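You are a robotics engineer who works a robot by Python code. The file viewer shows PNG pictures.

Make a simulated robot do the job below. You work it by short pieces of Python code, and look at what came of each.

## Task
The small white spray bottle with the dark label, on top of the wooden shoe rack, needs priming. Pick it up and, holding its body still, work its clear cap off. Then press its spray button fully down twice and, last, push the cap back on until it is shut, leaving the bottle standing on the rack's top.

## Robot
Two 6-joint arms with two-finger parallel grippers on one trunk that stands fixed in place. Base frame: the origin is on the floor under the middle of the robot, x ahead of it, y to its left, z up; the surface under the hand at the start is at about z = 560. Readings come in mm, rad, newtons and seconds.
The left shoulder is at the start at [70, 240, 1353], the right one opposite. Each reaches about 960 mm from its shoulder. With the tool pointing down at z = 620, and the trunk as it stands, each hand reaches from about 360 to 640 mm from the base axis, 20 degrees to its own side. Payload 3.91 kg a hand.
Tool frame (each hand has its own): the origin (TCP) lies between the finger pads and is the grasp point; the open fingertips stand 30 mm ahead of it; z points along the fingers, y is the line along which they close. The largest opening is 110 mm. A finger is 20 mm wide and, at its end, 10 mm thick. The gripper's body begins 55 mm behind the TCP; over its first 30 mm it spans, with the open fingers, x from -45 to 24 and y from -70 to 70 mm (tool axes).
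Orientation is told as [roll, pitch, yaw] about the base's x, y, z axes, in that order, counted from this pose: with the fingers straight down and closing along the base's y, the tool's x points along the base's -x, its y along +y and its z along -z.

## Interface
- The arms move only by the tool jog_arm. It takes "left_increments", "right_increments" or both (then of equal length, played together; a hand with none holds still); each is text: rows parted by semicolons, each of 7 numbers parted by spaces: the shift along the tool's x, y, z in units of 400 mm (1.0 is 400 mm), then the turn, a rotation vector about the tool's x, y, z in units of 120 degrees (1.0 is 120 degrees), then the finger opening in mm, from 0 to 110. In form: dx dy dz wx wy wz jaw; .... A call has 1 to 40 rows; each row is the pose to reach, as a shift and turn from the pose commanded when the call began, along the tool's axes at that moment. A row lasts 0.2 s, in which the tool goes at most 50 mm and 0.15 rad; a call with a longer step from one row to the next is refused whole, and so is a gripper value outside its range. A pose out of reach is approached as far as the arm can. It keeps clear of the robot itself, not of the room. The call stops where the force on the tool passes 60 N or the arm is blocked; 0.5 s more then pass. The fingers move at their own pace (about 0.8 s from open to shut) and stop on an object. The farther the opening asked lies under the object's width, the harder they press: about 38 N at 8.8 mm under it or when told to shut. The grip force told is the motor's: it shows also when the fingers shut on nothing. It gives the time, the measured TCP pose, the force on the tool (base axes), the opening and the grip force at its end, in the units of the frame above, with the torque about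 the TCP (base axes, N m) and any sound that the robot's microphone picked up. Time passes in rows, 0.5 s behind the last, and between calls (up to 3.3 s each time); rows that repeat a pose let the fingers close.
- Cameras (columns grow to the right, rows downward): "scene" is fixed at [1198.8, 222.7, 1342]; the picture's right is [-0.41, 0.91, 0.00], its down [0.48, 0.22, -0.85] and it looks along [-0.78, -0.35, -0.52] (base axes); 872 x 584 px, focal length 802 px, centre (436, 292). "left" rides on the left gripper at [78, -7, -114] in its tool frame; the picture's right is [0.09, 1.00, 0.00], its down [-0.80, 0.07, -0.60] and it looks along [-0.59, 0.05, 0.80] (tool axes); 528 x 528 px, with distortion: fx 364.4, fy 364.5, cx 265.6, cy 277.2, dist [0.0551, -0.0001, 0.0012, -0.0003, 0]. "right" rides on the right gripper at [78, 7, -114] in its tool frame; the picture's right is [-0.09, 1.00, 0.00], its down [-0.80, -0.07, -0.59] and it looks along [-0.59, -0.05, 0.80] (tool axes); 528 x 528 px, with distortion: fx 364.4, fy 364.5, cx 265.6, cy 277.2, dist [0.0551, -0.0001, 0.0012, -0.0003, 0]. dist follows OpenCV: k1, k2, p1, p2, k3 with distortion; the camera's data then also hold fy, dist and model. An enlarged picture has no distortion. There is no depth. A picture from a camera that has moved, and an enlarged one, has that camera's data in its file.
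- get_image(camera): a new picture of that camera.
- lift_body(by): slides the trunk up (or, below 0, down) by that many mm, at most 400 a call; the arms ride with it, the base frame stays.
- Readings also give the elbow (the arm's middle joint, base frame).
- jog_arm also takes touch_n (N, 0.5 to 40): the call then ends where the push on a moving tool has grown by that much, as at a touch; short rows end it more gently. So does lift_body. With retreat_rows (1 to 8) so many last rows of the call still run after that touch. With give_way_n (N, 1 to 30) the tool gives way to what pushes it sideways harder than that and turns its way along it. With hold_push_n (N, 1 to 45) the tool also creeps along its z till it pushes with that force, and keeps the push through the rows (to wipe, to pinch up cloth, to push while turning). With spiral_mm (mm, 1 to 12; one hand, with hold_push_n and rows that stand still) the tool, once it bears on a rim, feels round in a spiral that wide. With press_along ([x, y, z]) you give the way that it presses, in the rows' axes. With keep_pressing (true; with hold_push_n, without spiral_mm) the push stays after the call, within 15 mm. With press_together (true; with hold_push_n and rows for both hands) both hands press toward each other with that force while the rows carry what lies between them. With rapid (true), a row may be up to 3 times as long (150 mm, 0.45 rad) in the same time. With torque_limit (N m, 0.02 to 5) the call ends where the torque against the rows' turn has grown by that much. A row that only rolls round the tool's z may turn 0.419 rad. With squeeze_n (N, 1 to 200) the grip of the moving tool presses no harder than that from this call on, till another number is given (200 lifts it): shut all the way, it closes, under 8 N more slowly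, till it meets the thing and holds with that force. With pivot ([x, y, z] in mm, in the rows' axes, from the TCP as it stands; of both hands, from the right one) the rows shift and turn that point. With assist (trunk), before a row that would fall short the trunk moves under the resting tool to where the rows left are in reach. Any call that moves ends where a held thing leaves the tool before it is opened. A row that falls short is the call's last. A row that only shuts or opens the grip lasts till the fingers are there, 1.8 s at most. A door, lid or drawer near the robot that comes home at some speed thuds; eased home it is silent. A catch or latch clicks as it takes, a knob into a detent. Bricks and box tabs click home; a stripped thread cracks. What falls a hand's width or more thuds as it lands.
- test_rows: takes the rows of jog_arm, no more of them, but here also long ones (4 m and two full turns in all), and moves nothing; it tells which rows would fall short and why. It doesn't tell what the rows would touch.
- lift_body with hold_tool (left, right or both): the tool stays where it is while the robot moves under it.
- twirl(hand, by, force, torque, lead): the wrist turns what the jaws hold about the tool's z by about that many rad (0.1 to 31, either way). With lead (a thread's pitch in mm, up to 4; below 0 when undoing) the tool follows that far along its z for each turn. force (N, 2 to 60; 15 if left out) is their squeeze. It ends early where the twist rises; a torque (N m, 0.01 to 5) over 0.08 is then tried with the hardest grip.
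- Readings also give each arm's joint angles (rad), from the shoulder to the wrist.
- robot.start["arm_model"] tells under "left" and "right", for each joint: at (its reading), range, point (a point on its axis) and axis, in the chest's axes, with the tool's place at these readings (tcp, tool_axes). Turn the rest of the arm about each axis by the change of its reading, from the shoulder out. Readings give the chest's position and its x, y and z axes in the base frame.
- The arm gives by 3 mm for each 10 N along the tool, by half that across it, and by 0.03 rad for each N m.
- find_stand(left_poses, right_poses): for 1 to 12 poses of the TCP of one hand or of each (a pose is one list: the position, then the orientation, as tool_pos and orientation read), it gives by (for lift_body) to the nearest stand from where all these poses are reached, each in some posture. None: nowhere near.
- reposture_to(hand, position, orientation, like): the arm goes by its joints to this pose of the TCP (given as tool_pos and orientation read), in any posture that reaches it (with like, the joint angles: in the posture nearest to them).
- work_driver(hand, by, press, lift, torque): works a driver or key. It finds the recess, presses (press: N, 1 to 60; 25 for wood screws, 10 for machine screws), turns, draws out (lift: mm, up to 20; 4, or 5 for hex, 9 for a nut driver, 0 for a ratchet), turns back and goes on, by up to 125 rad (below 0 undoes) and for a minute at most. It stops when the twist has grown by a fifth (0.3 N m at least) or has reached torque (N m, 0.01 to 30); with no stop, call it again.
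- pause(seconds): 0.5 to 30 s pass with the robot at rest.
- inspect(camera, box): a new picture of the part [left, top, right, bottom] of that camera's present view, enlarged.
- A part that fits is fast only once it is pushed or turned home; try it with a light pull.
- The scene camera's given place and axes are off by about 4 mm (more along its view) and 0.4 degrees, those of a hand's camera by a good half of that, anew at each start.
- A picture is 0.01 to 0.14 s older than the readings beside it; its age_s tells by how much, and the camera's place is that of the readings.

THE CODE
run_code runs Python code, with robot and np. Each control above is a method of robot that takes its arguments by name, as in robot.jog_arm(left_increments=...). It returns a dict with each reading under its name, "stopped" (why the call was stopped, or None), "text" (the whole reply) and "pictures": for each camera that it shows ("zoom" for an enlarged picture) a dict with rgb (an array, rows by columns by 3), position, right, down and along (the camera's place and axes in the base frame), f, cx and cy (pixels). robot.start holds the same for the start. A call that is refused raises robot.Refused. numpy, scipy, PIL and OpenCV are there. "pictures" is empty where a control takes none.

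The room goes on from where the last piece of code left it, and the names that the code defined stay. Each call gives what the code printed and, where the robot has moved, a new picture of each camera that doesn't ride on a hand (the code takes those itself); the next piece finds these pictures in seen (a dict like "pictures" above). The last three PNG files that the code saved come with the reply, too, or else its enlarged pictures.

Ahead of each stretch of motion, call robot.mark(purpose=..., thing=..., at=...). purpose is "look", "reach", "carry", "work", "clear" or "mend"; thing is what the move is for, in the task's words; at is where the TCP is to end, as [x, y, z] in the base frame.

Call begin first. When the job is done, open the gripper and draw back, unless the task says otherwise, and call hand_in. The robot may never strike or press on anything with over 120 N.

Request:
begin()

```text
The code runs in /workdir/runs/start0.
clock: 0.0
left_tool_pos: [724.4, 239.4, 947.1]
left_orientation: [0.002, 0.002, -0.001]
left_ft_force: [1.4, -0.4, 0.3]
left_moment: [0.03, -0.02, 0.01]
left_grip_width: 110.0
left_finger_force: 0.0
left_joint angles: [0.761, 0.002, 0.0, 1.058, 0.002, -1.817, 0.0]
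left_elbow: [366.4, 240.8, 1068.2]
right_tool_pos: [387.5, -594.9, 948.0]
right_orientation: [0.001, 0.003, 0.002]
right_ft_force: [0.5, 0.5, -0.4]
right_moment: [0.0, 0.03, 0.01]
right_grip_width: 109.9
right_finger_force: 0.0
right_joint angles: [-0.454, 1.421, 0.0, 1.773, 1.328, -1.155, 0.218]
right_elbow: [59.6, -646.6, 1289.1]
trunk travel left (down, up): [-848.0, 92.0]
chest position: [3.6, -2.1, 1353.4]
chest axes: [[1.0, 0.0004, -0.0028], [-0.0004, 1.0, 0.0016], [0.0028, -0.0016, 1.0]]
at 0 s; pictures: scene
```

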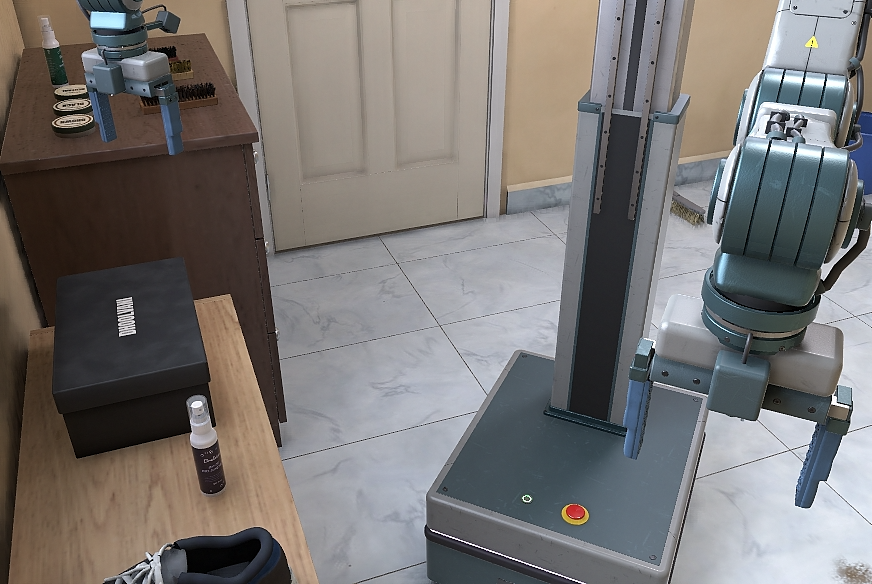

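```python
import json
from PIL import Image
print(robot.start.keys())
print(robot.start["arm_model"])
p=robot.start["pictures"]["scene"]
print({k:v for k,v in p.items() if k!='rgb'})
r=robot.inspect(camera="scene", box=[145,380,275,510])
z=r["pictures"]["zoom"]; print({k:v for k,v in z.items() if k!='rgb'}, z['rgb'].shape)
Image.fromarray(z['rgb']).save('z0.png')
for c in ["left","right"]:
    r=robot.get_image(camera=c); q=r["pictures"][c]
    print({k:v for k,v in q.items() if k!='rgb'})
    Image.fromarray(q['rgb']).save(c+'0.png')
```

```text
dict_keys(['stopped', 'text', 'clock', 'left_tool_pos', 'left_orientation', 'left_ft_force', 'left_moment', 'left_grip_width', 'left_finger_force', 'left_joint angles', 'left_elbow', 'right_tool_pos', 'right_orientation', 'right_ft_force', 'right_moment', 'right_grip_width', 'right_finger_force', 'right_joint angles', 'right_elbow', 'trunk travel left (down, up)', 'chest position', 'chest axes', 'pictures', 'arm_model'])
{'left': {'at': [0.76166, 0.00105, 0.0, 1.05767, 0.00122, -1.81759, -0.0007], 'range': [[-1.15192, 2.96706], [-0.40143, 2.56563], [0.0, 0.0], [0.03491, 2.51327], [-2.86234, 2.86234], [-2.00713, 2.00713], [-3.00197, 3.00197]], 'point': [[66.2, 168.0, 0.6], [66.2, 242.2, 0.5], [151.4, 242.2, -88.3], [364.5, 242.2, -281.6], [481.0, 242.3, -272.3], [718.1, 242.5, -211.4], [718.4, 242.4, -266.4]], 'axis': [[0.0, -1.0, 0.0016], [0.7217, 0.0011, 0.6922], [0.0, 0.0, 0.0], [0.0008, -1.0, 0.0008], [-0.9686, -0.0009, -0.2487], [0.0004, -1.0, 0.0021], [-0.0045, 0.002, 1.0]], 'slides': [False, False, False, False, False, False, False], 'tcp': [719.0, 242.1, -401.4], 'tool_axes': [[-1.0, 0.0002, -0.0045], [0.0002, 1.0, -0.002], [0.0045, -0.002, -1.0]]}, 'right': {'at': [-0.45326, 1.4207, 0.0, 1.77256, 1.32785, -1.15576, 0.21782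], 'range': [[-1.15192, 2.96706], [-0.40143, 2.56563], [0.0, 0.0], [0.03491, 2.51327], [-2.86234, 2.86234], [-2.00713, 2.00713], [-3.00197, 3.00197]], 'point': [[66.2, -163.6, 1.1], [66.2, -237.8, 1.3], [58.2, -359.4, -15.1], [57.5, -643.3, -62.0], [163.0, -639.9, -112.4], [382.1, -591.6, -210.4], [382.3, -591.7, -265.4]], 'axis': [[0.0, -1.0, 0.0016], [-0.9002, 0.0007, 0.4355], [0.0, 0.0, 0.0], [0.4306, -0.1482, 0.8903], [0.895, 0.1975, -0.4], [0.2167, -0.9762, 0.0029], [0.0042, -0.002, -1.0]], 'slides': [False, False, False, False, False, False, False], 'tcp': [382.9, -592.0, -400.3], 'tool_axes': [[-1.0, -0.0005, -0.0042], [-0.0005, 1.0, -0.002], [0.0042, -0.002, -1.0]]}}
{'position': array([1198.8,  222.7, 1342. ]), 'right': array([-0.4103,  0.9119,  0.    ]), 'down': array([ 0.4782,  0.2152, -0.8515]), 'along': array([-0.7765, -0.3494, -0.5244]), 'f': 802.3, 'cx': 436.0, 'cy': 292.0, 'age_s': 0.138}
{'position': array([1198.8,  222.7, 1342. ]), 'right': array([-0.4103,  0.9119,  0.    ]), 'down': array([ 0.4782,  0.2152, -0.8515]), 'along': array([-0.7765, -0.3494, -0.5244]), 'f': 3604.0, 'cx': 1451.3, 'cy': -395.3, 'age_s': 0.138} (584, 872, 3)
{'position': array([ 645.8,  232.1, 1060.5]), 'right': array([-0.0896,  0.996 ,  0.0018]), 'down': array([0.8013, 0.071 , 0.5941]), 'along': array([ 0.5916,  0.0546, -0.8044]), 'f': 364.4, 'cx': 265.6, 'cy': 277.2, 'fy': 364.5, 'dist': array([ 0.0551, -0.0001,  0.0012, -0.0003,  0.    ]), 'model': 'radial', 'age_s': 0.129}
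{'position': array([ 311.3, -589.4, 1062.4]), 'right': array([0.086 , 0.9963, 0.0022]), 'down': array([ 0.8016, -0.0705,  0.5937]), 'along': array([ 0.5916, -0.0493, -0.8047]), 'f': 364.4, 'cx': 265.6, 'cy': 277.2, 'fy': 364.5, 'dist': array([ 0.0551, -0.0001,  0.0012, -0.0003,  0.    ]), 'model': 'radial', 'age_s': 0.122}
at 0 s; pictures: z0.png, left0.png, right0.png
```

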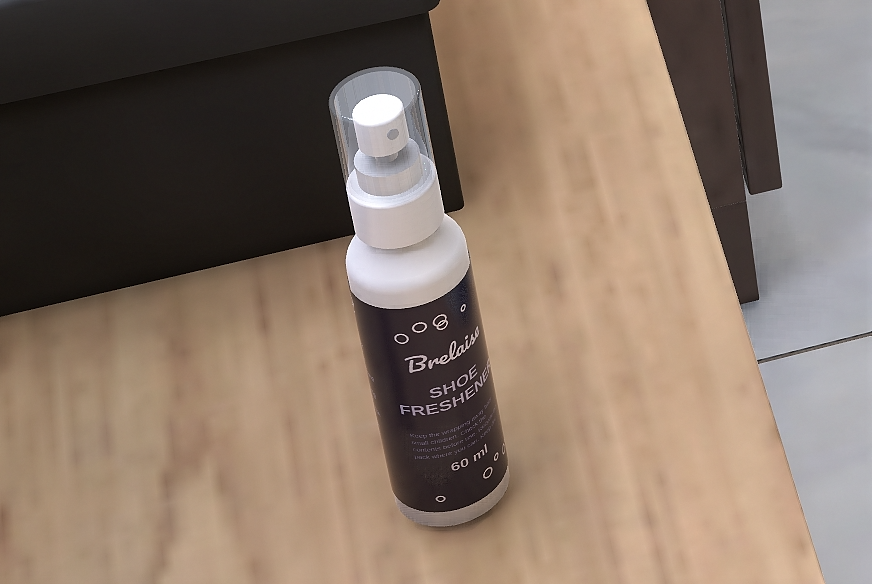

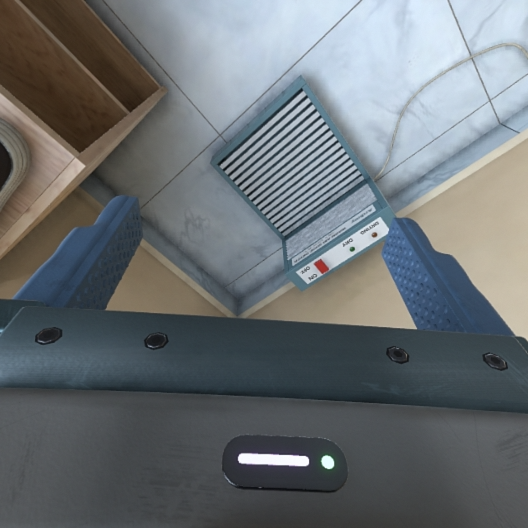

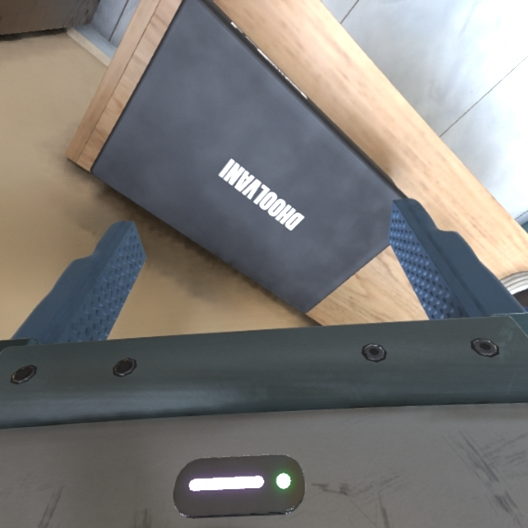

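```python
import cv2
from scipy.spatial.transform import Rotation as Rot
def ray(p,u,v):
    if 'dist' in p and p.get('dist') is not None:
        K=np.array([[p['f'],0,p['cx']],[0,p.get('fy',p['f']),p['cy']],[0,0,1]])
        x,y=cv2.undistortPoints(np.array([[[u,v]]],float),K,np.array(p['dist']))[0,0]
    else:
        x=(u-p['cx'])/p['f']; y=(v-p['cy'])/p['f']
    d=p['along']+x*p['right']+y*p['down']
    return np.array(p['position'],float),d/np.linalg.norm(d)
def onz(p,u,v,z):
    o,d=ray(p,u,v); return o+d*(z-o[2])/d[2]
def proj(p,X):
    X=np.atleast_2d(X)-p['position']
    c=np.stack([X@p['right'],X@p['down'],X@p['along']],1)
    if 'dist' in p and p.get('dist') is not None:
        K=np.array([[p['f'],0,p['cx']],[0,p.get('fy',p['f']),p['cy']],[0,0,1]])
        return cv2.projectPoints(c,np.zeros(3),np.zeros(3),K,np.array(p['dist']))[0][:,0]
    return np.stack([p['cx']+p['f']*c[:,0]/c[:,2],p['cy']+p['f']*c[:,1]/c[:,2]],1)
def tri(rays):
    A=np.zeros((3,3));b=np.zeros(3)
    for o,d in rays:
        M=np.eye(3)-np.outer(d,d);A+=M;b+=M@o
    X=np.linalg.solve(A,b)
    return X,[np.linalg.norm(np.cross(X-o,d)) for o,d in rays]
np.set_printoptions(precision=2,suppress=True)
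S0=p; Z0=z
R0=robot.get_image(camera='right')['pictures']['right']; L0=robot.get_image(camera='left')['pictures']['left']
for nm,uv in dict(backleft=(30,330),backright=(231,294),frontedge=(318,583),wallside=(8,583)).items():
    print(nm,onz(S0,*uv,560))
print('R corner',onz(R0,67,156,560), onz(R0,320,0,560),onz(R0,527,232,560))
print('L corner',onz(L0,83,163,560),onz(L0,0,88,560),onz(L0,0,245,560))
print(tri([ray(S0,30,330),ray(R0,67,156)]))
print('box', tri([ray(S0,57,277),ray(R0,91,171)]), tri([ray(S0,52,394),ray(R0,306,314)]), tri([ray(S0,207,361),ray(R0,408,197)]))
print('bottle base',onz(Z0,455,488,560))
for b in ([170,385,230,445],[170,440,240,505],[0,230,340,584]):
    r=robot.inspect(camera="scene", box=b)
    Image.fromarray(r['pictures']['zoom']['rgb']).save(f'z{b[1]}.png')
    globals()[f'Z{b[1]}']=r['pictures']['zoom']
```

```text
backleft [ 442.43 -886.01  560.  ]
backright [ 203.01 -641.5   560.  ]
frontedge [ 689.47 -157.83  560.  ]
wallside [ 838.25 -488.51  560.  ]
R corner [ 454.21 -869.87  560.  ] [ 315.89 -529.81  560.  ] [ 629.56 -213.22  560.  ]
L corner [842.68   0.48 560.  ] [760.98 -75.97 560.  ] [ 987.88 -151.79  560.  ]
(array([ 452.92, -866.67,  570.76]), [np.float64(2.820179399148282), np.float64(2.820179399148314)])
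box (array([ 436.62, -783.95,  686.66]), [np.float64(2.6900661491484), np.float64(2.6900661491484823)]) (array([ 658.88, -563.26,  684.63]), [np.float64(1.7392755717123112), np.float64(1.739275571712282)]) (array([ 501.83, -442.08,  669.01]), [np.float64(1.19513703796536), np.float64(1.1951370379653774)])
bottle base [ 616.51 -362.65  560.  ]
at 0 s; pictures: z385.png, z440.png, z230.png
```

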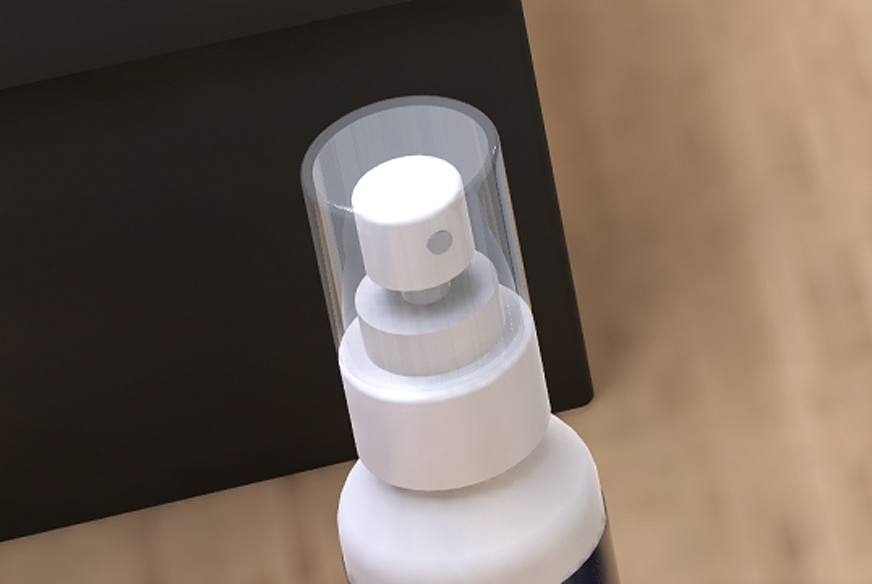

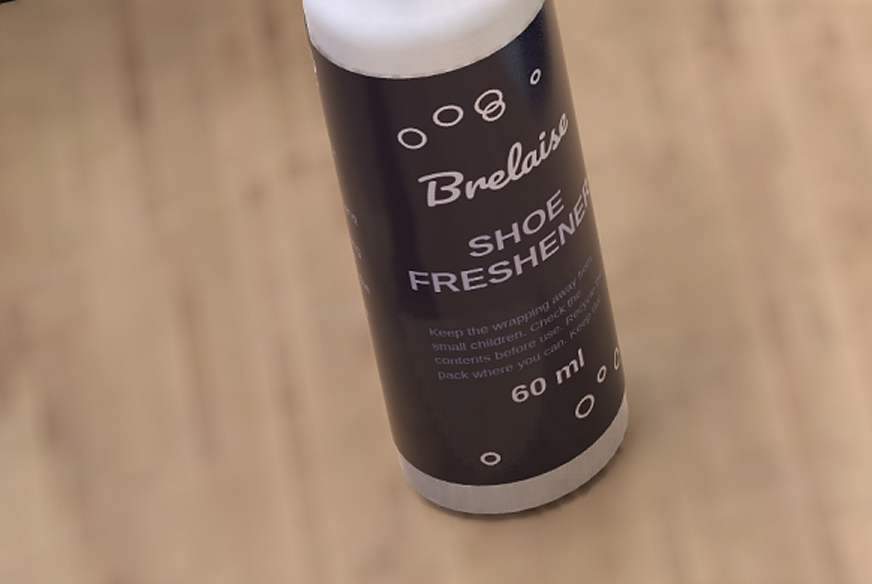

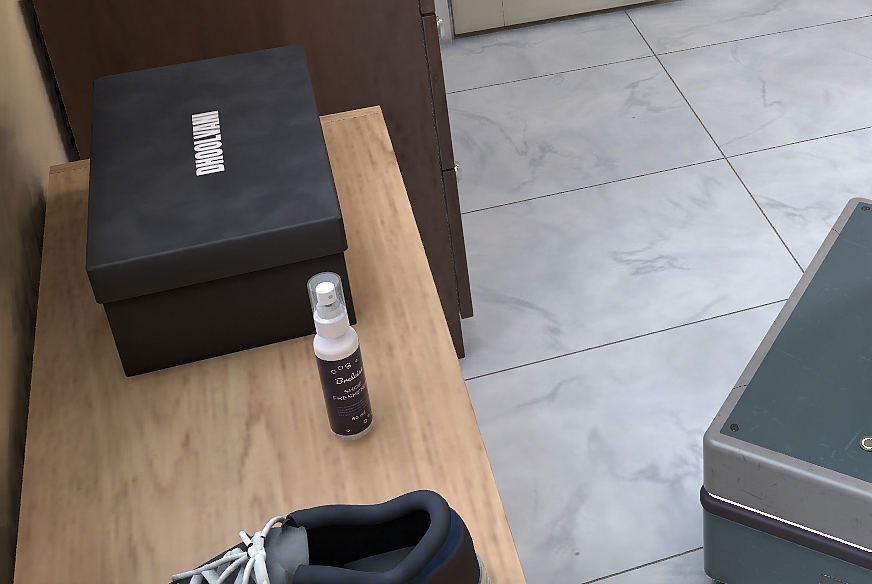

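```python
from PIL import ImageDraw
def circ(c,r,ax=(0,0,1),n=60):
    ax=np.array(ax,float);ax/=np.linalg.norm(ax)
    a=np.cross(ax,[1,0,0]);a/=np.linalg.norm(a);b=np.cross(ax,a)
    t=np.linspace(0,2*np.pi,n)
    return np.array(c)+r*(np.outer(np.cos(t),a)+np.outer(np.sin(t),b))
def overlay(p,curves,fn,scale=1):
    im=Image.fromarray(p['rgb']); im=im.resize((im.width*scale,im.height*scale),Image.BICUBIC); d=ImageDraw.Draw(im)
    for c in curves:
        uv=(proj(p,c)+0.5)*scale-0.5; d.line([tuple(x) for x in uv],fill=(255,0,0),width=1)
    im.save(fn)
from scipy.optimize import least_squares
def cdist(p,c,r,pts,ax=(0,0,1)):
    uv=proj(p,circ(c,r,ax,n=1500))
    return [np.min(np.linalg.norm(uv-np.array(q),axis=1)) for q in pts]
obs={'captop':(Z385,[(302,168),(330,124),(375,102),(420,95),(470,106),(498,138)]),
'btntop':(Z385,[(352,198),(375,167),(415,155),(450,165)]),
'btnbot':(Z385,[(368,270),(385,286),(410,291),(450,281),(474,255)]),
'necktop':(Z385,[(355,302),(375,327),(410,334),(460,323),(490,300),(498,280)]),
'neckbot':(Z385,[(366,352),(390,371),(420,376),(470,363),(500,338)]),
'colbot':(Z385,[(360,458),(385,482),(430,490),(490,477),(535,448),(551,412)]),
'labtop':(Z440,[(310,42),(345,68),(400,79),(470,65),(520,35),(543,3)]),
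'labbot':(Z440,[(398,450),(430,477),(480,486),(550,471),(600,435),(623,392)]),
'base':(Z440,[(420,497),(450,511),(490,514),(550,500),(600,469)])}
names=list(obs)
z0=[685,680,669,664,656,640,622,566,560]; r0=[12,7,7,9,9,12,16,16,15]
def res(x):
    out=[]
    for i,n in enumerate(names):
        p_,pts=obs[n]; zz=x[2+i] if n!='base' else 561
        out+=cdist(p_,[x[0],x[1],zz],x[11+i],pts)
    return out
s=least_squares(res,[616,-363]+z0+r0,diff_step=1e-4)
print(s.x[:2],s.cost)
for i,n in enumerate(names): print(n,round(s.x[2+i]-560,1),round(s.x[11+i],1))
overlay(Z0,[circ([s.x[0],s.x[1],s.x[2+i]],s.x[11+i]) for i in range(9)],'o.png')
for uv in [(180,540),(230,534),(258,528),(280,548)]:
    for zz in (620,660):
        X=onz(S0,*uv,zz); print(uv,X,'s',(X[0]+X[1])/2**.5,'d',(X[0]-X[1]-845)/2**.5)
for uv in [(77,457),(214,426)]:
    X=onz(S0,*uv,560); print(uv,X,'s',(X[0]+X[1])/2**.5,'d',(X[0]-X[1]-845)/2**.5)
r=robot.inspect(camera="scene", box=[600,260,872,520]); Image.fromarray(r['pictures']['zoom']['rgb']).save('g1.png')
r=robot.inspect(camera="scene", box=[50,0,230,170]); Image.fromarray(r['pictures']['zoom']['rgb']).save('g2.png')
```

```text
[ 616.53 -363.83] 6508.618780469645
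captop 221.2 -88.7
btntop 398.9 -328.3
btnbot 272.4 -181.2
necktop -946.7 1342.6
neckbot -319.6 539.7
colbot -1354.9 1755.9
labtop -260.6 394.8
labbot 6.6 16.8
base 1101.0 16.8
(180, 540) [ 742.5  -303.35  620.  ] s 310.52740645973114 d 142.02184003137765
(180, 540) [ 767.78 -274.2   660.  ] s 349.0107794789526 d 139.2894222464569
(230, 534) [ 711.84 -256.6   620.  ] s 321.9048658977626 d 87.29074925124826
(230, 534) [ 738.82 -230.05  660.  ] s 359.7579087542121 d 87.59052486134836
(258, 528) [ 691.17 -232.39  620.  ] s 324.4070891930882 d 55.54783195136508
(258, 528) [ 719.29 -207.18  660.  ] s 362.12150472015685 d 57.60621793819012
(280, 548) [ 705.31 -192.71  620.  ] s 362.4633967255439 d 37.49205288800092
(280, 548) [ 732.65 -169.7   660.  ] s 398.06942956383386 d 40.55075904454127
(77, 457) [ 645.93 -574.58  560.  ] s 50.45107097080384 d 265.5207115340313
(214, 426) [ 514.77 -441.01  560.  ] s 52.15626462499679 d 78.33883924852938
at 0 s; pictures: o.png, g1.png, g2.png
```

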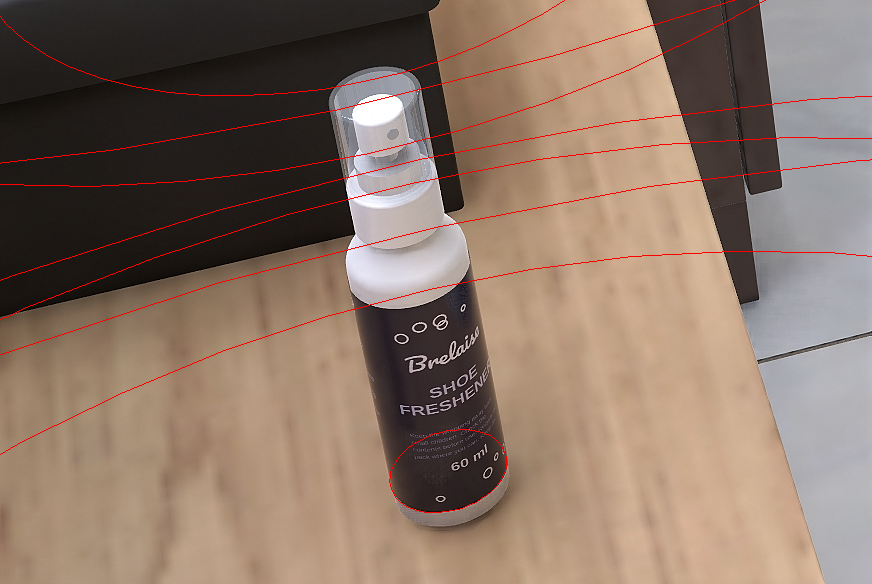

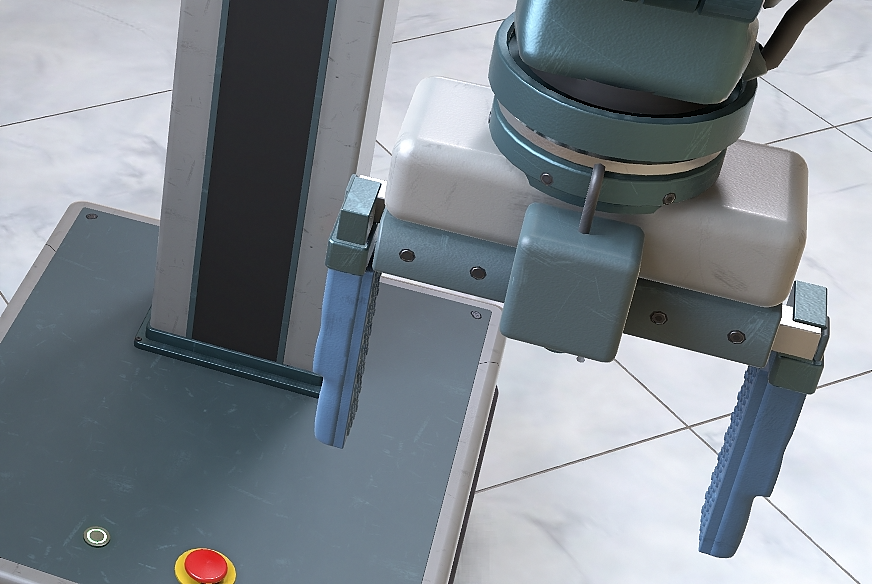

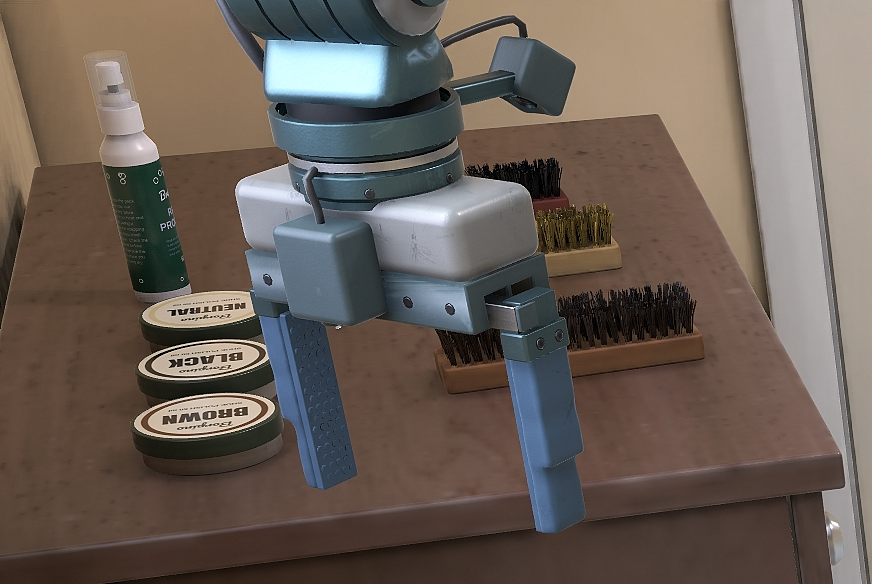

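```python
def fitcirc(p_,pts,xy,zr,rr):
    best=None
    for zz in np.arange(zr[0],zr[1],0.1):
        d=np.array([np.linalg.norm(onz(p_,u,v,zz)[:2]-xy) for u,v in pts])
        if rr[0]<d.mean()<rr[1] and (best is None or d.std()<best[0]): best=(d.std(),zz,d.mean())
    return best
for xy in ([616.5,-363.8],):
    for n in names:
        b=fitcirc(*obs[n],np.array(xy),(550,720),(4,20)); print(n,np.round([b[0],b[1]-560,b[2]],2))

AM=robot.start['arm_model']
def fk(side,q,chest,chR=np.eye(3),pts=False):
    m=AM[side]; T=np.eye(4); P=[]
    for i in range(7):
        a=np.array(m['axis'][i]);pt=np.array(m['point'][i])
        P.append(chest+chR@(T[:3,:3]@pt+T[:3,3]))
        if np.linalg.norm(a)<.5: continue
        R=Rot.from_rotvec(a/np.linalg.norm(a)*(q[i]-m['at'][i])).as_matrix()
        M=np.eye(4);M[:3,:3]=R;M[:3,3]=pt-R@pt;T=T@M
    pos=chest+chR@(T[:3,:3]@np.array(m['tcp'])+T[:3,3]); R=chR@T[:3,:3]@np.array(m['tool_axes']).T
    return (pos,R,np.array(P)) if pts else (pos,R)
RD=np.diag([-1.,1,-1])
def ori2R(o): return Rot.from_euler('xyz',o).as_matrix()@RD
def R2ori(R): return Rot.from_matrix(R@RD).as_euler('xyz')
idx=[0,1,3,4,5,6]
def ik(side,pos,R,chest,q0):
    rg=np.array(AM[side]['range'])[idx]
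    def f(x):
        q=np.zeros(7);q[idx]=x;p_,R_=fk(side,q,chest)
        return np.r_[p_-pos,200*Rot.from_matrix(R_@R.T).as_rotvec()]
    s=least_squares(f,np.clip(np.array(q0)[idx],rg[:,0]+1e-4,rg[:,1]-1e-4),bounds=(rg[:,0],rg[:,1]))
    q=np.zeros(7);q[idx]=s.x
    return q,np.linalg.norm(s.fun)
def Rside(az,tilt,camup=True):
    az,tilt=np.radians([az,tilt])
    z=np.array([np.cos(az)*np.cos(tilt),np.sin(az)*np.cos(tilt),-np.sin(tilt)])
    y=np.array([-np.sin(az),np.cos(az),0])*(-1 if camup else 1)
    return np.stack([np.cross(y,z),y,z],1)
st=robot.start
B=np.array([616.5,-363.8,560])
for cz in (1353,1250,1150,1050,950):
    ch=np.array([3.6,-2.1,cz])
    for tilt in (0,20,35):
        for up in (False,True):
            for q7 in ([0] if not up else [-2.5,2.5]):
                q0=np.array(st['left_joint angles']);q0[6]=q7;q0[5]=-.5
                q,e=ik('left',B+[0,0,45],Rside(-45,tilt,up),ch,q0)
                print(cz,tilt,up,q,round(e,1))
    print('  right',ik('right',B+[0,0,150],ori2R([0,0,np.pi/4]),ch,st['right_joint angles']))
```

```text
captop [  0.26 148.9   12.07]
btntop [  0.16 143.7    6.42]
btnbot [  0.41 132.1    6.5 ]
necktop [  0.33 126.9    8.83]
neckbot [  0.27 119.9    8.64]
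colbot [  0.25 104.    12.32]
labtop [ 0.28 85.6  16.76]
labbot [ 0.1   6.6  16.76]
base [ 0.1   1.4  17.19]
1353 0 False [ 0.52 -0.4   0.    0.09  2.07 -0.65 -2.77] 201.8
1353 0 True [ 0.52 -0.4   0.    0.09 -1.07  0.65 -2.77] 201.8
1353 0 True [ 0.52 -0.4   0.    0.09  2.07 -0.65  0.37] 201.8
1353 20 False [ 0.54 -0.4   0.    0.08  1.88 -0.51 -2.55] 190.1
1353 20 True [ 0.54 -0.4   0.    0.08 -1.26  0.51 -2.55] 190.0
1353 20 True [ 0.54 -0.4   0.    0.08  1.88 -0.51  0.59] 190.1
1353 35 False [ 0.57 -0.4   0.    0.08  1.65 -0.43 -2.29] 190.1
1353 35 True [ 0.57 -0.4   0.    0.08 -1.49  0.43 -2.28] 190.1
1353 35 True [ 0.57 -0.4   0.    0.08  1.65 -0.43  0.86] 190.1
  right (array([ 0.48,  0.19,  0.  ,  0.83,  0.17, -1.32, -0.91]), np.float64(4.1461994654021165e-13))
1250 0 False [ 0.58 -0.4   0.    0.08  2.04 -0.76 -2.72] 161.3
1250 0 True [ 0.58 -0.4   0.    0.08 -1.1   0.76 -2.72] 161.3
1250 0 True [ 0.58 -0.4   0.    0.08  2.04 -0.76  0.42] 161.3
1250 20 False [ 0.62 -0.4   0.    0.07  1.84 -0.62 -2.48] 157.5
1250 20 True [ 0.62 -0.4   0.    0.07 -1.3   0.62 -2.48] 157.4
1250 20 True [ 0.62 -0.4   0.    0.07  1.84 -0.62  0.67] 157.5
1250 35 False [ 0.65 -0.4   0.    0.07  1.6  -0.54 -2.19] 163.8
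1250 35 True [ 0.65 -0.4   0.    0.07 -1.54  0.54 -2.19] 163.8
1250 35 True [ 0.65 -0.4   0.    0.07  1.6  -0.54  0.95] 163.9
  right (array([ 0.43,  0.22,  0.  ,  1.19,  0.2 , -1.63, -0.87]), np.float64(2.928483527323641e-13))
1150 0 False [ 0.67 -0.4   0.    0.06  2.01 -0.88 -2.66] 146.8
1150 0 True [ 0.67 -0.4   0.    0.06 -1.13  0.88 -2.66] 146.7
1150 0 True [ 0.67 -0.4   0.    0.06  2.01 -0.88  0.48] 146.8
1150 20 False [ 0.72 -0.4   0.    0.04  1.81 -0.73 -2.39] 153.3
1150 20 True [ 0.72 -0.4   0.    0.04 -1.34  0.73 -2.39] 153.2
1150 20 True [ 0.72 -0.4   0.    0.04  1.8  -0.73  0.75] 153.3
1150 35 False [ 0.76 -0.4   0.    0.04  1.54 -0.66 -2.07] 165.2
1150 35 True [ 0.76 -0.4   0.    0.03 -1.6   0.66 -2.07] 165.1
1150 35 True [ 0.76 -0.4   0.    0.04  1.54 -0.66  1.07] 165.2
  right (array([ 0.47,  0.26,  0.  ,  1.41,  0.24, -1.88, -0.83]), np.float64(5.869524659663451e-13))
1050 0 False [ 0.77 -0.4   0.    0.03  1.98 -0.99 -2.58] 157.5
1050 0 True [ 0.77 -0.4   0.    0.03 -1.16  0.98 -2.58] 157.5
1050 0 True [ 0.77 -0.4   0.    0.03  1.98 -0.99  0.56] 157.6
1050 20 False [ 0.83 -0.4   0.    0.03  1.73 -0.84 -2.25] 171.6
1050 20 True [ 0.78 -0.4   0.    0.59  0.43 -0.97 -3.  ] 327.0
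1050 20 True [ 0.83 -0.4   0.    0.03  1.73 -0.84  0.89] 171.6
1050 35 False [ 0.89 -0.4   0.    0.03  1.44 -0.79 -1.87] 185.4
1050 35 True [ 0.84 -0.4   0.    0.51  0.44 -1.08 -3.  ] 310.0
1050 35 True [ 0.89 -0.4   0.    0.03  1.44 -0.79  1.27] 185.4
  right (array([ 0.52,  0.31,  0.  ,  1.57,  0.33, -2.01, -0.77]), np.float64(22.187455043453976))
950 0 False [ 0.89 -0.4   0.    0.03  1.93 -1.07 -2.45] 183.5
950 0 True [ 0.69 -0.4   0.    1.    0.62 -1.17 -3.  ] 352.4
950 0 True [ 0.89 -0.4   0.    0.03  1.93 -1.07  0.69] 183.5
950 20 False [ 0.97 -0.4   0.    0.03  1.63 -0.94 -2.04] 199.7
950 20 True [ 0.79 -0.4   0.    0.86  0.59 -1.28 -3.  ] 327.2
950 20 True [ 0.97 -0.4   0.    0.03  1.63 -0.94  1.1 ] 199.8
950 35 False [ 1.04 -0.4   0.    0.03  1.31 -0.93 -1.63] 211.6
950 35 True [ 0.87 -0.4   0.    0.73  0.58 -1.35 -3.  ] 310.8
950 35 True [ 1.04 -0.4   0.    0.03  1.31 -0.93  1.52] 211.7
  right (array([ 0.57,  0.43,  0.  ,  1.72,  0.57, -2.01, -0.65]), np.float64(62.448127075189376))
at 0 s; pictures: none, as the robot has not moved
```

```python
# nozzle direction
o,d=ray(Z385,439,242)
ts=np.arange(900,1200,0.02); P=o+np.outer(ts,d); k=np.argmax(np.linalg.norm(P[:,:2]-B[:2],axis=1)<6.45)
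print('nozzle',P[k]-B,np.degrees(np.arctan2(*(P[k]-B)[1::-1])))
def allik(side,pos,R,ch):
    out=[]
    for q5 in (-2.2,-.7,.7,2.2):
        for q6 in (-.8,.8):
            for q7 in (-2.2,0,2.2):
                q,e=ik(side,pos,R,ch,[0.1,0.1,0,1.0,q5,q6,q7])
                if e<.5 and not any(np.abs(q-o).max()<.05 for o in out): out.append(q)
    return out
for cz in (1250,):
    ch=np.array([3.6,-2.1,cz])
    for tilt in (0,15):
        for up in (True,False):
            print(cz,tilt,up)
            for ag in (-25,-45):
                print('  grasp',ag,allik('right',B+[0,0,65],Rside(ag,tilt,up),ch))
            print('  work',allik('right',np.array([600,10,705]),Rside(35,tilt,up),ch))
    print('left',allik('left',np.array([600,10,795]),ori2R([0,0,np.radians(35)]),ch))
    print('left',allik('left',np.array([600,10,860]),ori2R([0,0,np.radians(35)]),ch))
```

```text
nozzle [  1.93   6.14 138.42] 72.58533622767337
1250 0 True
  grasp -25 [array([ 0.18,  0.06,  0.  ,  0.75, -2.47, -0.72, -0.47]), array([0.18, 0.06, 0.  , 0.75, 0.67, 0.72, 2.67])]
  grasp -45 [array([ 0.31, -0.02,  0.  ,  0.57, -2.14, -1.  , -0.72]), array([ 0.31, -0.02,  0.  ,  0.58,  1.01,  1.  ,  2.42])]
  work [array([ 0.07, -0.24,  0.  ,  1.1 , -1.23,  0.61, -2.27]), array([ 0.07, -0.24,  0.  ,  1.1 ,  1.91, -0.61,  0.87])]
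1250 0 False
  grasp -25 [array([ 0.18,  0.06,  0.  ,  0.75, -2.47, -0.72,  2.67]), array([ 0.18,  0.06,  0.  ,  0.75,  0.67,  0.72, -0.47])]
  grasp -45 [array([ 0.31, -0.02,  0.  ,  0.57, -2.14, -1.  ,  2.42]), array([ 0.31, -0.02,  0.  ,  0.57,  1.01,  1.  , -0.72])]
  work [array([ 0.07, -0.24,  0.  ,  1.1 , -1.23,  0.61,  0.87]), array([ 0.07, -0.24,  0.  ,  1.1 ,  1.91, -0.61, -2.27])]
1250 15 True
  grasp -25 [array([ 0.11,  0.07,  0.  ,  1.02, -1.87, -0.41, -1.05]), array([0.11, 0.07, 0.  , 1.02, 1.27, 0.41, 2.09])]
  grasp -45 [array([ 0.21, -0.01,  0.  ,  0.89, -1.69, -0.76, -1.16]), array([ 0.21, -0.01,  0.  ,  0.89,  1.45,  0.76,  1.98])]
  work [array([ 0.04, -0.28,  0.  ,  1.28, -1.97,  0.51, -1.59]), array([ 0.04, -0.28,  0.  ,  1.28,  1.18, -0.51,  1.55])]
1250 15 False
  grasp -25 [array([ 0.11,  0.07,  0.  ,  1.01, -1.88, -0.41,  2.1 ]), array([ 0.11,  0.07,  0.  ,  1.02,  1.27,  0.41, -1.05])]
  grasp -45 [array([ 0.21, -0.01,  0.  ,  0.89, -1.69, -0.76,  1.98]), array([ 0.21, -0.01,  0.  ,  0.89,  1.45,  0.76, -1.16])]
  work [array([ 0.04, -0.28,  0.  ,  1.28, -1.97,  0.51,  1.55]), array([ 0.04, -0.28,  0.  ,  1.28,  1.18, -0.51, -1.59])]
left []
left []
at 0 s; pictures: none, as the robot has not moved
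```

```python
ch=np.array([3.6,-2.1,1263])
for W in ([560,60,620],[600,50,620],[620,50,630],[640,50,640]):
    W=np.array(W,float); print(W)
    for aw in (40,50):
        print('  right',aw,ik('right',W+[0,0,65],Rside(aw,15),ch,[0.04,-.28,0,1.28,1.18,-.51,1.55]))
    for h in (150,200):
        print('  left',h,ik('left',W+[0,0,h],ori2R([0,0,np.radians(45)]),ch,st['left_joint angles']))
Rg=Rside(-28,15); G=B+[0,0,65]
qg,e=ik('right',G,Rg,ch,[0.11,0.07,0,1.02,1.27,0.41,2.09]);print(qg,e)
for back in (40,80,120):
    qp,e=ik('right',G-back*Rg[:,2],Rg,ch,qg);print(back,qp,e)
q0=np.array(st['right_joint angles'])
for t in np.linspace(0,1,11):
    q=q0+(qp-q0)*t; pos,R,P=fk('right',q,ch,pts=True)
    tips=[pos+30*R[:,2]+sg*65*R[:,1] for sg in (1,-1)]
    print(round(t,1),pos,R[:,2],'tips',tips,'cam',pos+R@[78,7,-114],'elbow',P[3])
```

```text
[560.  60. 620.]
  right 40 (array([ 0.  , -0.33,  0.  ,  1.19,  1.29, -0.55,  1.32]), np.float64(1.2613444493355023e-13))
  right 50 (array([ 0.05, -0.28,  0.  ,  1.16,  1.26, -0.72,  1.35]), np.float64(2.3928618202475128e-12))
  left 150 (array([ 0.31, -0.39,  0.  ,  1.45, -0.38, -1.77,  0.83]), np.float64(4.118095341495357e-13))
  left 200 (array([ 0.34, -0.4 ,  0.  ,  1.54, -0.38, -1.89,  0.8 ]), np.float64(5.960755393002482))
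[600.  50. 620.]
  right 40 (array([ 0.11, -0.29,  0.  ,  1.09,  1.34, -0.54,  1.32]), np.float64(4.868198950142508e-12))
  right 50 (array([ 0.16, -0.25,  0.  ,  1.04,  1.31, -0.71,  1.34]), np.float64(4.633853127087042e-13))
  left 150 (array([ 0.42, -0.37,  0.  ,  1.29, -0.34, -1.73,  0.89]), np.float64(6.070344837049734e-13))
  left 200 (array([ 0.44, -0.39,  0.  ,  1.39, -0.37, -1.85,  0.86]), np.float64(1.7008729565918186e-10))
[620.  50. 630.]
  right 40 (array([ 0.15, -0.29,  0.  ,  1.07,  1.31, -0.53,  1.36]), np.float64(2.1263554109660404e-12))
  right 50 (array([ 0.21, -0.25,  0.  ,  1.02,  1.3 , -0.71,  1.37]), np.float64(2.2766849592083976e-13))
  left 150 (array([ 0.48, -0.35,  0.  ,  1.23, -0.32, -1.73,  0.9 ]), np.float64(1.666126128263737e-13))
  left 200 (array([ 0.5 , -0.38,  0.  ,  1.33, -0.34, -1.85,  0.88]), np.float64(3.4653769865437206e-13))
[640.  50. 640.]
  right 40 (array([ 0.2 , -0.29,  0.  ,  1.04,  1.29, -0.53,  1.4 ]), np.float64(5.772051952506971e-13))
  right 50 (array([ 0.25, -0.24,  0.  ,  0.98,  1.29, -0.7 ,  1.39]), np.float64(6.333243428914758e-13))
  left 150 (array([ 0.54, -0.34,  0.  ,  1.17, -0.3 , -1.73,  0.92]), np.float64(1.0528859203906512e-12))
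  left 200 (array([ 0.56, -0.36,  0.  ,  1.27, -0.32, -1.85,  0.89]), np.float64(2.740250052018618e-13))
[0.14 0.06 0.   0.94 1.23 0.47 2.15] 4.148854549357403e-13
40 [0.03 0.03 0.   1.1  1.32 0.48 2.02] 3.3292994202882344e-13
80 [-0.07  0.    0.    1.24  1.37  0.48  1.94] 2.666997197766598e-13
120 [-0.16 -0.03  0.    1.35  1.38  0.48  1.89] 5.04496712861974e-13
0.0 [ 386.39 -593.92  862.59] [ 0. -0. -1.] tips [array([ 386.46, -528.97,  832.48]), array([ 386.56, -658.97,  832.71])] cam [ 307.9  -586.78  976.25] elbow [  61.11 -645.42 1201.12]
0.1 [ 407.03 -571.37  826.11] [ 0.19  0.13 -0.97] tips [array([ 429.35, -505.63,  808.62]), array([ 396.15, -629.13,  785.25])] cam [ 313.16 -557.8   926.77] elbow [  39.16 -632.34 1147.83]
0.2 [ 429.11 -548.28  795.96] [ 0.38  0.22 -0.9 ] tips [array([ 470.43, -489.84,  794.49]), array([ 410.43, -593.28,  743.5 ])] cam [ 326.72 -524.37  885.8 ] elbow [  21.3  -610.96 1095.56]
0.3 [ 450.9  -525.46  770.96] [ 0.55  0.27 -0.79] tips [array([ 505.77, -481.95,  785.85]), array([ 429.11, -553.05,  708.6 ])] cam [ 346.15 -489.95  853.99] elbow [   7.82 -581.75 1045.64]
0.4 [ 470.89 -502.94  749.72] [ 0.7   0.25 -0.67] tips [array([ 532.5 , -480.28,  778.28]), array([ 451.39, -510.31,  681.24])] cam [ 368.44 -457.14  830.56] elbow [  -1.21 -545.3   999.35]
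0.5 [ 487.91 -480.04  730.89] [ 0.82  0.2  -0.54] tips [array([ 549.11, -481.44,  767.99]), array([ 475.92, -466.88,  661.55])] cam [ 390.5  -427.21  813.65] elbow [  -5.82 -502.41  957.89]
0.6 [ 501.17 -455.52  713.4 ] [ 0.9   0.1  -0.42] tips [array([ 555.46, -480.98,  752.5 ]), array([ 500.98, -424.21,  649.02])] cam [ 409.62 -399.91  800.9 ] elbow [  -6.25 -453.96  922.38]
0.7 [ 510.32 -427.76  696.72] [ 0.94 -0.03 -0.33] tips [array([ 552.59, -474.23,  731.05]), array([ 524.66, -383.11,  642.63])] cam [ 423.86 -373.61  790.11] elbow [  -2.86 -400.99  893.78]
0.8 [ 515.34 -395.08  680.96] [ 0.95 -0.17 -0.27] tips [array([ 542.4 , -456.98,  704.64]), array([ 545.11, -343.6 ,  641.1 ])] cam [ 432.2  -345.7   779.85] elbow [   3.87 -344.61  872.89]
0.9 [ 516.49 -355.98  666.93] [ 0.92 -0.32 -0.25] tips [array([ 527.19, -426.2 ,  675.84]), array([ 560.7 , -304.9 ,  643.23])] cam [ 434.53 -313.19  769.79] elbow [  13.32 -286.02  860.32]
1.0 [ 514.16 -309.38  656.06] [ 0.85 -0.45 -0.26] tips [array([ 509.23, -380.38,  648.29]), array([ 570.26, -265.6 ,  648.29])] cam [ 431.47 -273.35  760.91] elbow [  24.8  -226.45  856.49]
at 0 s; pictures: none, as the robot has not moved
```

```python
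CMD={'left':(np.array(st['left_tool_pos']),ori2R([0,0,0])),'right':(np.array(st['right_tool_pos']),ori2R([0,0,0]))}
LAST=st
def rows_for(side,poses,jaws):
    p0,R0_=CMD[side]; out=[]
    if np.isscalar(jaws): jaws=[jaws]*len(poses)
    for (p_,R_),j in zip(poses,jaws):
        d=R0_.T@(p_-p0)/400; w=Rot.from_matrix(R0_.T@R_).as_rotvec()/np.radians(120)
        out.append(' '.join(f'{x:.6f}' for x in [*d,*w])+f' {j:.1f}')
    return '; '.join(out)
def show(r,sides=('left','right')):
    print('t',r['clock'],'stopped:',r['stopped'],'chest',r['chest position'])
    for s_ in sides:
        print(' ',s_,'pos',r[s_+'_tool_pos'],'ori',r[s_+'_orientation'],'F',r[s_+'_ft_force'],'M',r[s_+'_moment'],'w',r[s_+'_grip_width'],'ff',r[s_+'_finger_force'],'q',r[s_+'_joint angles'])
    for l in r['text'].split('\n'):
        if not l.startswith(('left_','right_','clock','chest','trunk')): print('  |',l)
def jog(left=None,right=None,**kw):
    global LAST
    a={}
    if left: a['left_increments']=rows_for('left',*left)
    if right: a['right_increments']=rows_for('right',*right)
    r=robot.jog_arm(**a,**kw); LAST=r
    for s_,x in (('left',left),('right',right)):
        if x:
            CMD[s_]=x[0][-1] if not r['stopped'] else (np.array(r[s_+'_tool_pos']),ori2R(r[s_+'_orientation']))
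    show(r); return r
def ortho(R): return Rot.from_matrix(R).as_matrix()
def ease(n,a=0.25):
    t=np.linspace(0,1,2001); v=np.minimum(1,np.minimum(t,1-t)/a+0.08); s_=np.cumsum(v); s_=(s_-s_[0])/(s_[-1]-s_[0])
    return np.interp(np.arange(1,n+1)/n,t,s_)
def bez(P,t):
    P=[np.array(x,float) for x in P]
    while len(P)>1: P=[a+(b-a)*t for a,b in zip(P[:-1],P[1:])]
    return P[0]
def wristpath(side,q0,q1,ctrl,Rend,ch,n):
    q=np.array(q0,float); out=[];qs=[]
    for t in ease(n):
        pos=bez(ctrl,t); q[4:]=q0[4:]+(q1[4:]-q0[4:])*t
        def f(x):
            qq=q.copy();qq[[0,1,3]]=x;return fk(side,qq,ch)[0]-pos
        q[[0,1,3]]=least_squares(f,q[[0,1,3]]).x
        out.append((pos,ortho(fk(side,q,ch)[1])));qs.append(q.copy())
    out[-1]=(np.array(ctrl[-1],float),Rend)
    return out,qs
def steps(side,poses):
    pp=[CMD[side]]+poses
    return max(np.linalg.norm(a[0]-b[0]) for a,b in zip(pp,pp[1:])),max(Rot.from_matrix(a[1].T@b[1]).magnitude() for a,b in zip(pp,pp[1:]))
def sd(X): 
    X=np.atleast_2d(X); return np.stack([(X[:,0]+X[:,1])/2**.5,(X[:,0]-X[:,1]-845)/2**.5,X[:,2]],1)
HP=np.array([[x,y,z_] for x in(-10,10) for y in(-65,0,65) for z_ in (30,0,-55)]+[[x,y,z_] for x in(-45,28) for y in(-72,0,72) for z_ in (-55,-110)]+[[100,y,z_] for y in(-20,30) for z_ in(-95,-140)]+[[x,y,z_] for x in(-55,55) for y in(-55,55) for z_ in(-140,-240)])
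def boxd(Q,lo,hi): return np.linalg.norm(np.maximum(0,np.maximum(np.array(lo)-Q,Q-np.array(hi))),axis=1).min()
def clear(pos,R):
    Q=sd(pos+HP@R.T)
    return dict(box=round(boxd(Q,[-270,65,560],[65,275,688])),rack=round(boxd(Q,[-310,0,0],[600,340,560])),shoe=round(boxd(Q,[320,15,560],[590,330,670])),bottle=round(boxd(Q,[162,79,560],[196,113,710])))
robot.mark(purpose='reach',thing='small white spray bottle',at=G.tolist())
r=robot.lift_body(by=-90); show(r); LAST=r
for s_ in CMD: CMD[s_]=(np.array(r[s_+'_tool_pos']),CMD[s_][1])
ch=np.array(r['chest position']); q0=np.array(r['right_joint angles'])
PG=G-95*Rg[:,2]-[0,0,6]
qp,e=ik('right',PG,Rg,ch,qg)
path,qs=wristpath('right',q0,qp,[CMD['right'][0],[430,-450,840],[440,-275,740],PG],Rg,ch,26)
print(steps('right',path))
for (a,b),q in zip(path,qs): print(a,q,clear(a,b))
print(robot.test_rows(right_increments=rows_for('right',path,70))['text'])
```

```text
t 1.8 stopped: None chest [3.0, -1.4, 1262.5]
  left pos [724.1, 239.8, 859.1] ori [0.002, 0.002, -0.001] F [0.3, 0.6, 0.1] M [0.0, 0.01, 0.03] w 110.0 ff 0.1 q [0.763, 0.002, 0.0, 1.056, 0.0, -1.817, 0.0]
  right pos [388.1, -594.2, 858.2] ori [0.001, 0.003, 0.002] F [-0.6, 0.8, 0.2] M [0.0, 0.0, 0.03] w 109.9 ff 0.0 q [-0.449, 1.417, 0.0, 1.772, 1.326, -1.162, 0.215]
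(np.float64(23.059802244612687), 0.23272721760308995)
[ 389.06 -590.86  857.76] [-0.44  1.39  0.    1.76  1.33 -1.15  0.23] {'box': 138, 'rack': 266, 'shoe': 438, 'bottle': 277}
[ 390.93 -584.24  856.82] [-0.45  1.39  0.    1.78  1.33 -1.12  0.25] {'box': 136, 'rack': 264, 'shoe': 431, 'bottle': 271}
[ 393.65 -574.29  855.21] [-0.46  1.39  0.    1.8   1.33 -1.09  0.29] {'box': 133, 'rack': 261, 'shoe': 421, 'bottle': 262}
[ 397.13 -560.97  852.68] [-0.47  1.39  0.    1.82  1.33 -1.04  0.35] {'box': 128, 'rack': 256, 'shoe': 408, 'bottle': 250}
[ 401.31 -544.24  848.96] [-0.48  1.37  0.    1.84  1.33 -0.97  0.41] {'box': 121, 'rack': 249, 'shoe': 392, 'bottle': 236}
[ 406.12 -524.18  843.68] [-0.49  1.34  0.    1.86  1.33 -0.9   0.49] {'box': 111, 'rack': 239, 'shoe': 373, 'bottle': 220}
[ 411.12 -502.67  837.05] [-0.49  1.29  0.    1.88  1.33 -0.82  0.58] {'box': 98, 'rack': 226, 'shoe': 354, 'bottle': 205}
[ 416.01 -481.46  829.51] [-0.49  1.23  0.    1.89  1.33 -0.74  0.66] {'box': 86, 'rack': 213, 'shoe': 337, 'bottle': 191}
[ 420.88 -460.73  821.11] [-0.49  1.14  0.    1.89  1.33 -0.66  0.74] {'box': 76, 'rack': 199, 'shoe': 322, 'bottle': 180}
[ 425.81 -440.66  811.92] [-0.49  1.05  0.    1.89  1.33 -0.58  0.83] {'box': 69, 'rack': 185, 'shoe': 308, 'bottle': 171}
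[ 430.87 -421.42  801.99] [-0.48  0.94  0.    1.88  1.33 -0.5   0.91] {'box': 70, 'rack': 173, 'shoe': 296, 'bottle': 162}
[ 436.15 -403.19  791.38] [-0.48  0.82  0.    1.86  1.34 -0.42  1.  ] {'box': 78, 'rack': 160, 'shoe': 285, 'bottle': 150}
[ 441.73 -386.14  780.15] [-0.46  0.7   0.    1.84  1.34 -0.34  1.08] {'box': 90, 'rack': 150, 'shoe': 271, 'bottle': 137}
[ 447.7  -370.45  768.37] [-0.45  0.58  0.    1.81  1.34 -0.26  1.17] {'box': 92, 'rack': 144, 'shoe': 254, 'bottle': 126}
[ 454.13 -356.29  756.09] [-0.43  0.47  0.    1.78  1.34 -0.18  1.25] {'box': 90, 'rack': 139, 'shoe': 230, 'bottle': 116}
[ 461.1  -343.83  743.37] [-0.41  0.36  0.    1.74  1.34 -0.1   1.34] {'box': 89, 'rack': 134, 'shoe': 208, 'bottle': 107}
[ 468.71 -333.26  730.27] [-0.38  0.27  0.    1.7   1.34 -0.02  1.42] {'box': 72, 'rack': 129, 'shoe': 187, 'bottle': 98}
[ 477.03 -324.75  716.85] [-0.35  0.19  0.    1.65  1.34  0.06  1.51] {'box': 55, 'rack': 122, 'shoe': 167, 'bottle': 90}
[ 486.13 -318.47  703.16] [-0.31  0.13  0.    1.59  1.34  0.14  1.59] {'box': 42, 'rack': 114, 'shoe': 149, 'bottle': 82}
[ 496.11 -314.6   689.28] [-0.27  0.08  0.    1.53  1.34  0.22  1.68] {'box': 37, 'rack': 103, 'shoe': 132, 'bottle': 78}
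[ 506.2  -313.31  676.31] [-0.23  0.04  0.    1.46  1.34  0.3   1.75] {'box': 38, 'rack': 92, 'shoe': 118, 'bottle': 71}
[ 515.27 -314.03  665.44] [-0.19  0.02  0.    1.4   1.35  0.36  1.82] {'box': 37, 'rack': 83, 'shoe': 109, 'bottle': 62}
[ 523.01 -315.84  656.71] [-0.15  0.    0.    1.35  1.35  0.41  1.87] {'box': 36, 'rack': 76, 'shoe': 102, 'bottle': 54}
[ 529.1  -317.94  650.16] [-0.13 -0.    0.    1.3   1.35  0.45  1.91] {'box': 36, 'rack': 71, 'shoe': 99, 'bottle': 48}
[ 533.31 -319.71  645.79] [-0.11 -0.01  0.    1.27  1.35  0.47  1.94] {'box': 35, 'rack': 66, 'shoe': 97, 'bottle': 43}
[ 535.48 -320.72  643.59] [-0.1  -0.01  0.    1.26  1.35  0.49  1.95] {'box': 35, 'rack': 64, 'shoe': 97, 'bottle': 41}
right hand would fall short: row 21 (row 21: joint 6 at its end (1 is at the shoulder); short by 15.0 mm and 5.76 rad; another posture of the arm reaches the last pose; with assist the robot looks for a place from which the rows are in reach)
at 2 s; pictures: scene
```

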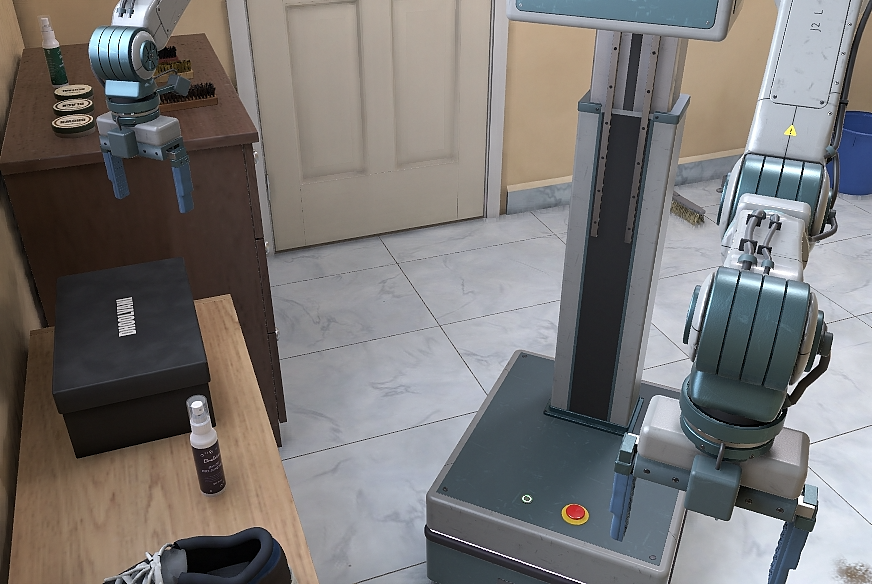

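```python
print(fk('right',q0,ch,np.array(LAST['chest axes']).T)[0],LAST['chest axes'])
h=np.array([np.cos(np.radians(-28)),np.sin(np.radians(-28)),0])
for back,zz,tl in ((150,740,30),(160,720,25),(170,740,25),(190,720,20),(180,700,20)):
    LP=G-back*h; LP[2]=zz; RL=Rside(-28,tl)
    ql,e=ik('right',LP,RL,ch,qg); print(back,zz,tl,ql,round(e,2))
    cl=[clear(*fk('right',q0+(ql-q0)*t,ch)) for t in np.linspace(0,1,41)]
    print({k:min(c[k] for c in cl) for k in cl[0]})
```

```text
[ 385.03 -592.78  860.56] [[1.0, 0.0, -0.0023], [0.0, 1.0, 0.0015], [0.0023, -0.0015, 1.0]]
150 740 30 [-0.27 -0.07  0.    1.82  2.39  0.67  0.82] 0.0
{'box': 63, 'rack': 157, 'shoe': 140, 'bottle': 80}
160 720 25 [-0.3  -0.09  0.    1.74  2.14  0.55  1.06] 0.0
{'box': 45, 'rack': 139, 'shoe': 140, 'bottle': 81}
170 740 25 [-0.33 -0.11  0.    1.81  2.19  0.57  0.98] 0.0
{'box': 52, 'rack': 160, 'shoe': 153, 'bottle': 98}
190 720 20 [-0.37 -0.13  0.    1.73  1.82  0.47  1.33] 0.0
{'box': 35, 'rack': 134, 'shoe': 162, 'bottle': 100}
180 700 20 [-0.33 -0.11  0.    1.66  1.75  0.47  1.42] 0.0
{'box': 26, 'rack': 121, 'shoe': 149, 'bottle': 89}
at 2 s; pictures: none, as the robot has not moved
```

```python
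LP=G-150*h; LP[2]=740; RL=Rside(-28,30)
ql,e=ik('right',LP,RL,ch,qg)
robot.mark(purpose='reach',thing='small white spray bottle',at=LP.tolist())
r=robot.reposture_to(hand='right',position=LP.tolist(),orientation=R2ori(RL).tolist(),like=ql.tolist()); show(r); LAST=r
CMD['right']=(LP,RL)
print(R2ori(RL))
def pic(c,fn=None):
    p_=robot.get_image(camera=c)['pictures'][c]
    if fn: Image.fromarray(p_['rgb']).save(fn)
    return p_
def zoom(c,box,fn=None):
    p_=robot.inspect(camera=c,box=[int(round(x)) for x in box])['pictures']['zoom']
    if fn: Image.fromarray(p_['rgb']).save(fn)
    return p_
PROF=[(148.9,12.07),(143.7,6.42),(132.1,6.5),(126.9,8.8),(119.9,12.3),(104,12.3),(85.6,16.76),(6.6,16.76)]
def bcurves(b,ax=(0,0,1),prof=PROF): return [circ(np.array(b)+hh*np.array(ax),rr,ax) for hh,rr in prof]
R1=pic('right','r1.png'); overlay(R1,bcurves(B),'o.png',2)
```

```text
t 6.4 stopped: None chest [3.3, -0.4, 1263.0]
  left pos [724.3, 240.3, 858.7] ori [0.002, 0.002, -0.001] F [0.1, -0.4, -1.0] M [-0.01, -0.02, -0.02] w 110.0 ff 0.2 q [0.763, 0.0, 0.0, 1.056, -0.002, -1.819, 0.0]
  right pos [484.0, -293.1, 739.6] ori [-0.005, 1.047, 2.655] F [0.0, 0.2, -0.6] M [0.01, 0.01, 0.02] w 109.9 ff 0.0 q [-0.278, -0.068, 0.0, 1.826, 2.395, 0.665, 0.817]
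[0.   1.05 2.65]
at 6 s; pictures: scene, r1.png, o.png
```

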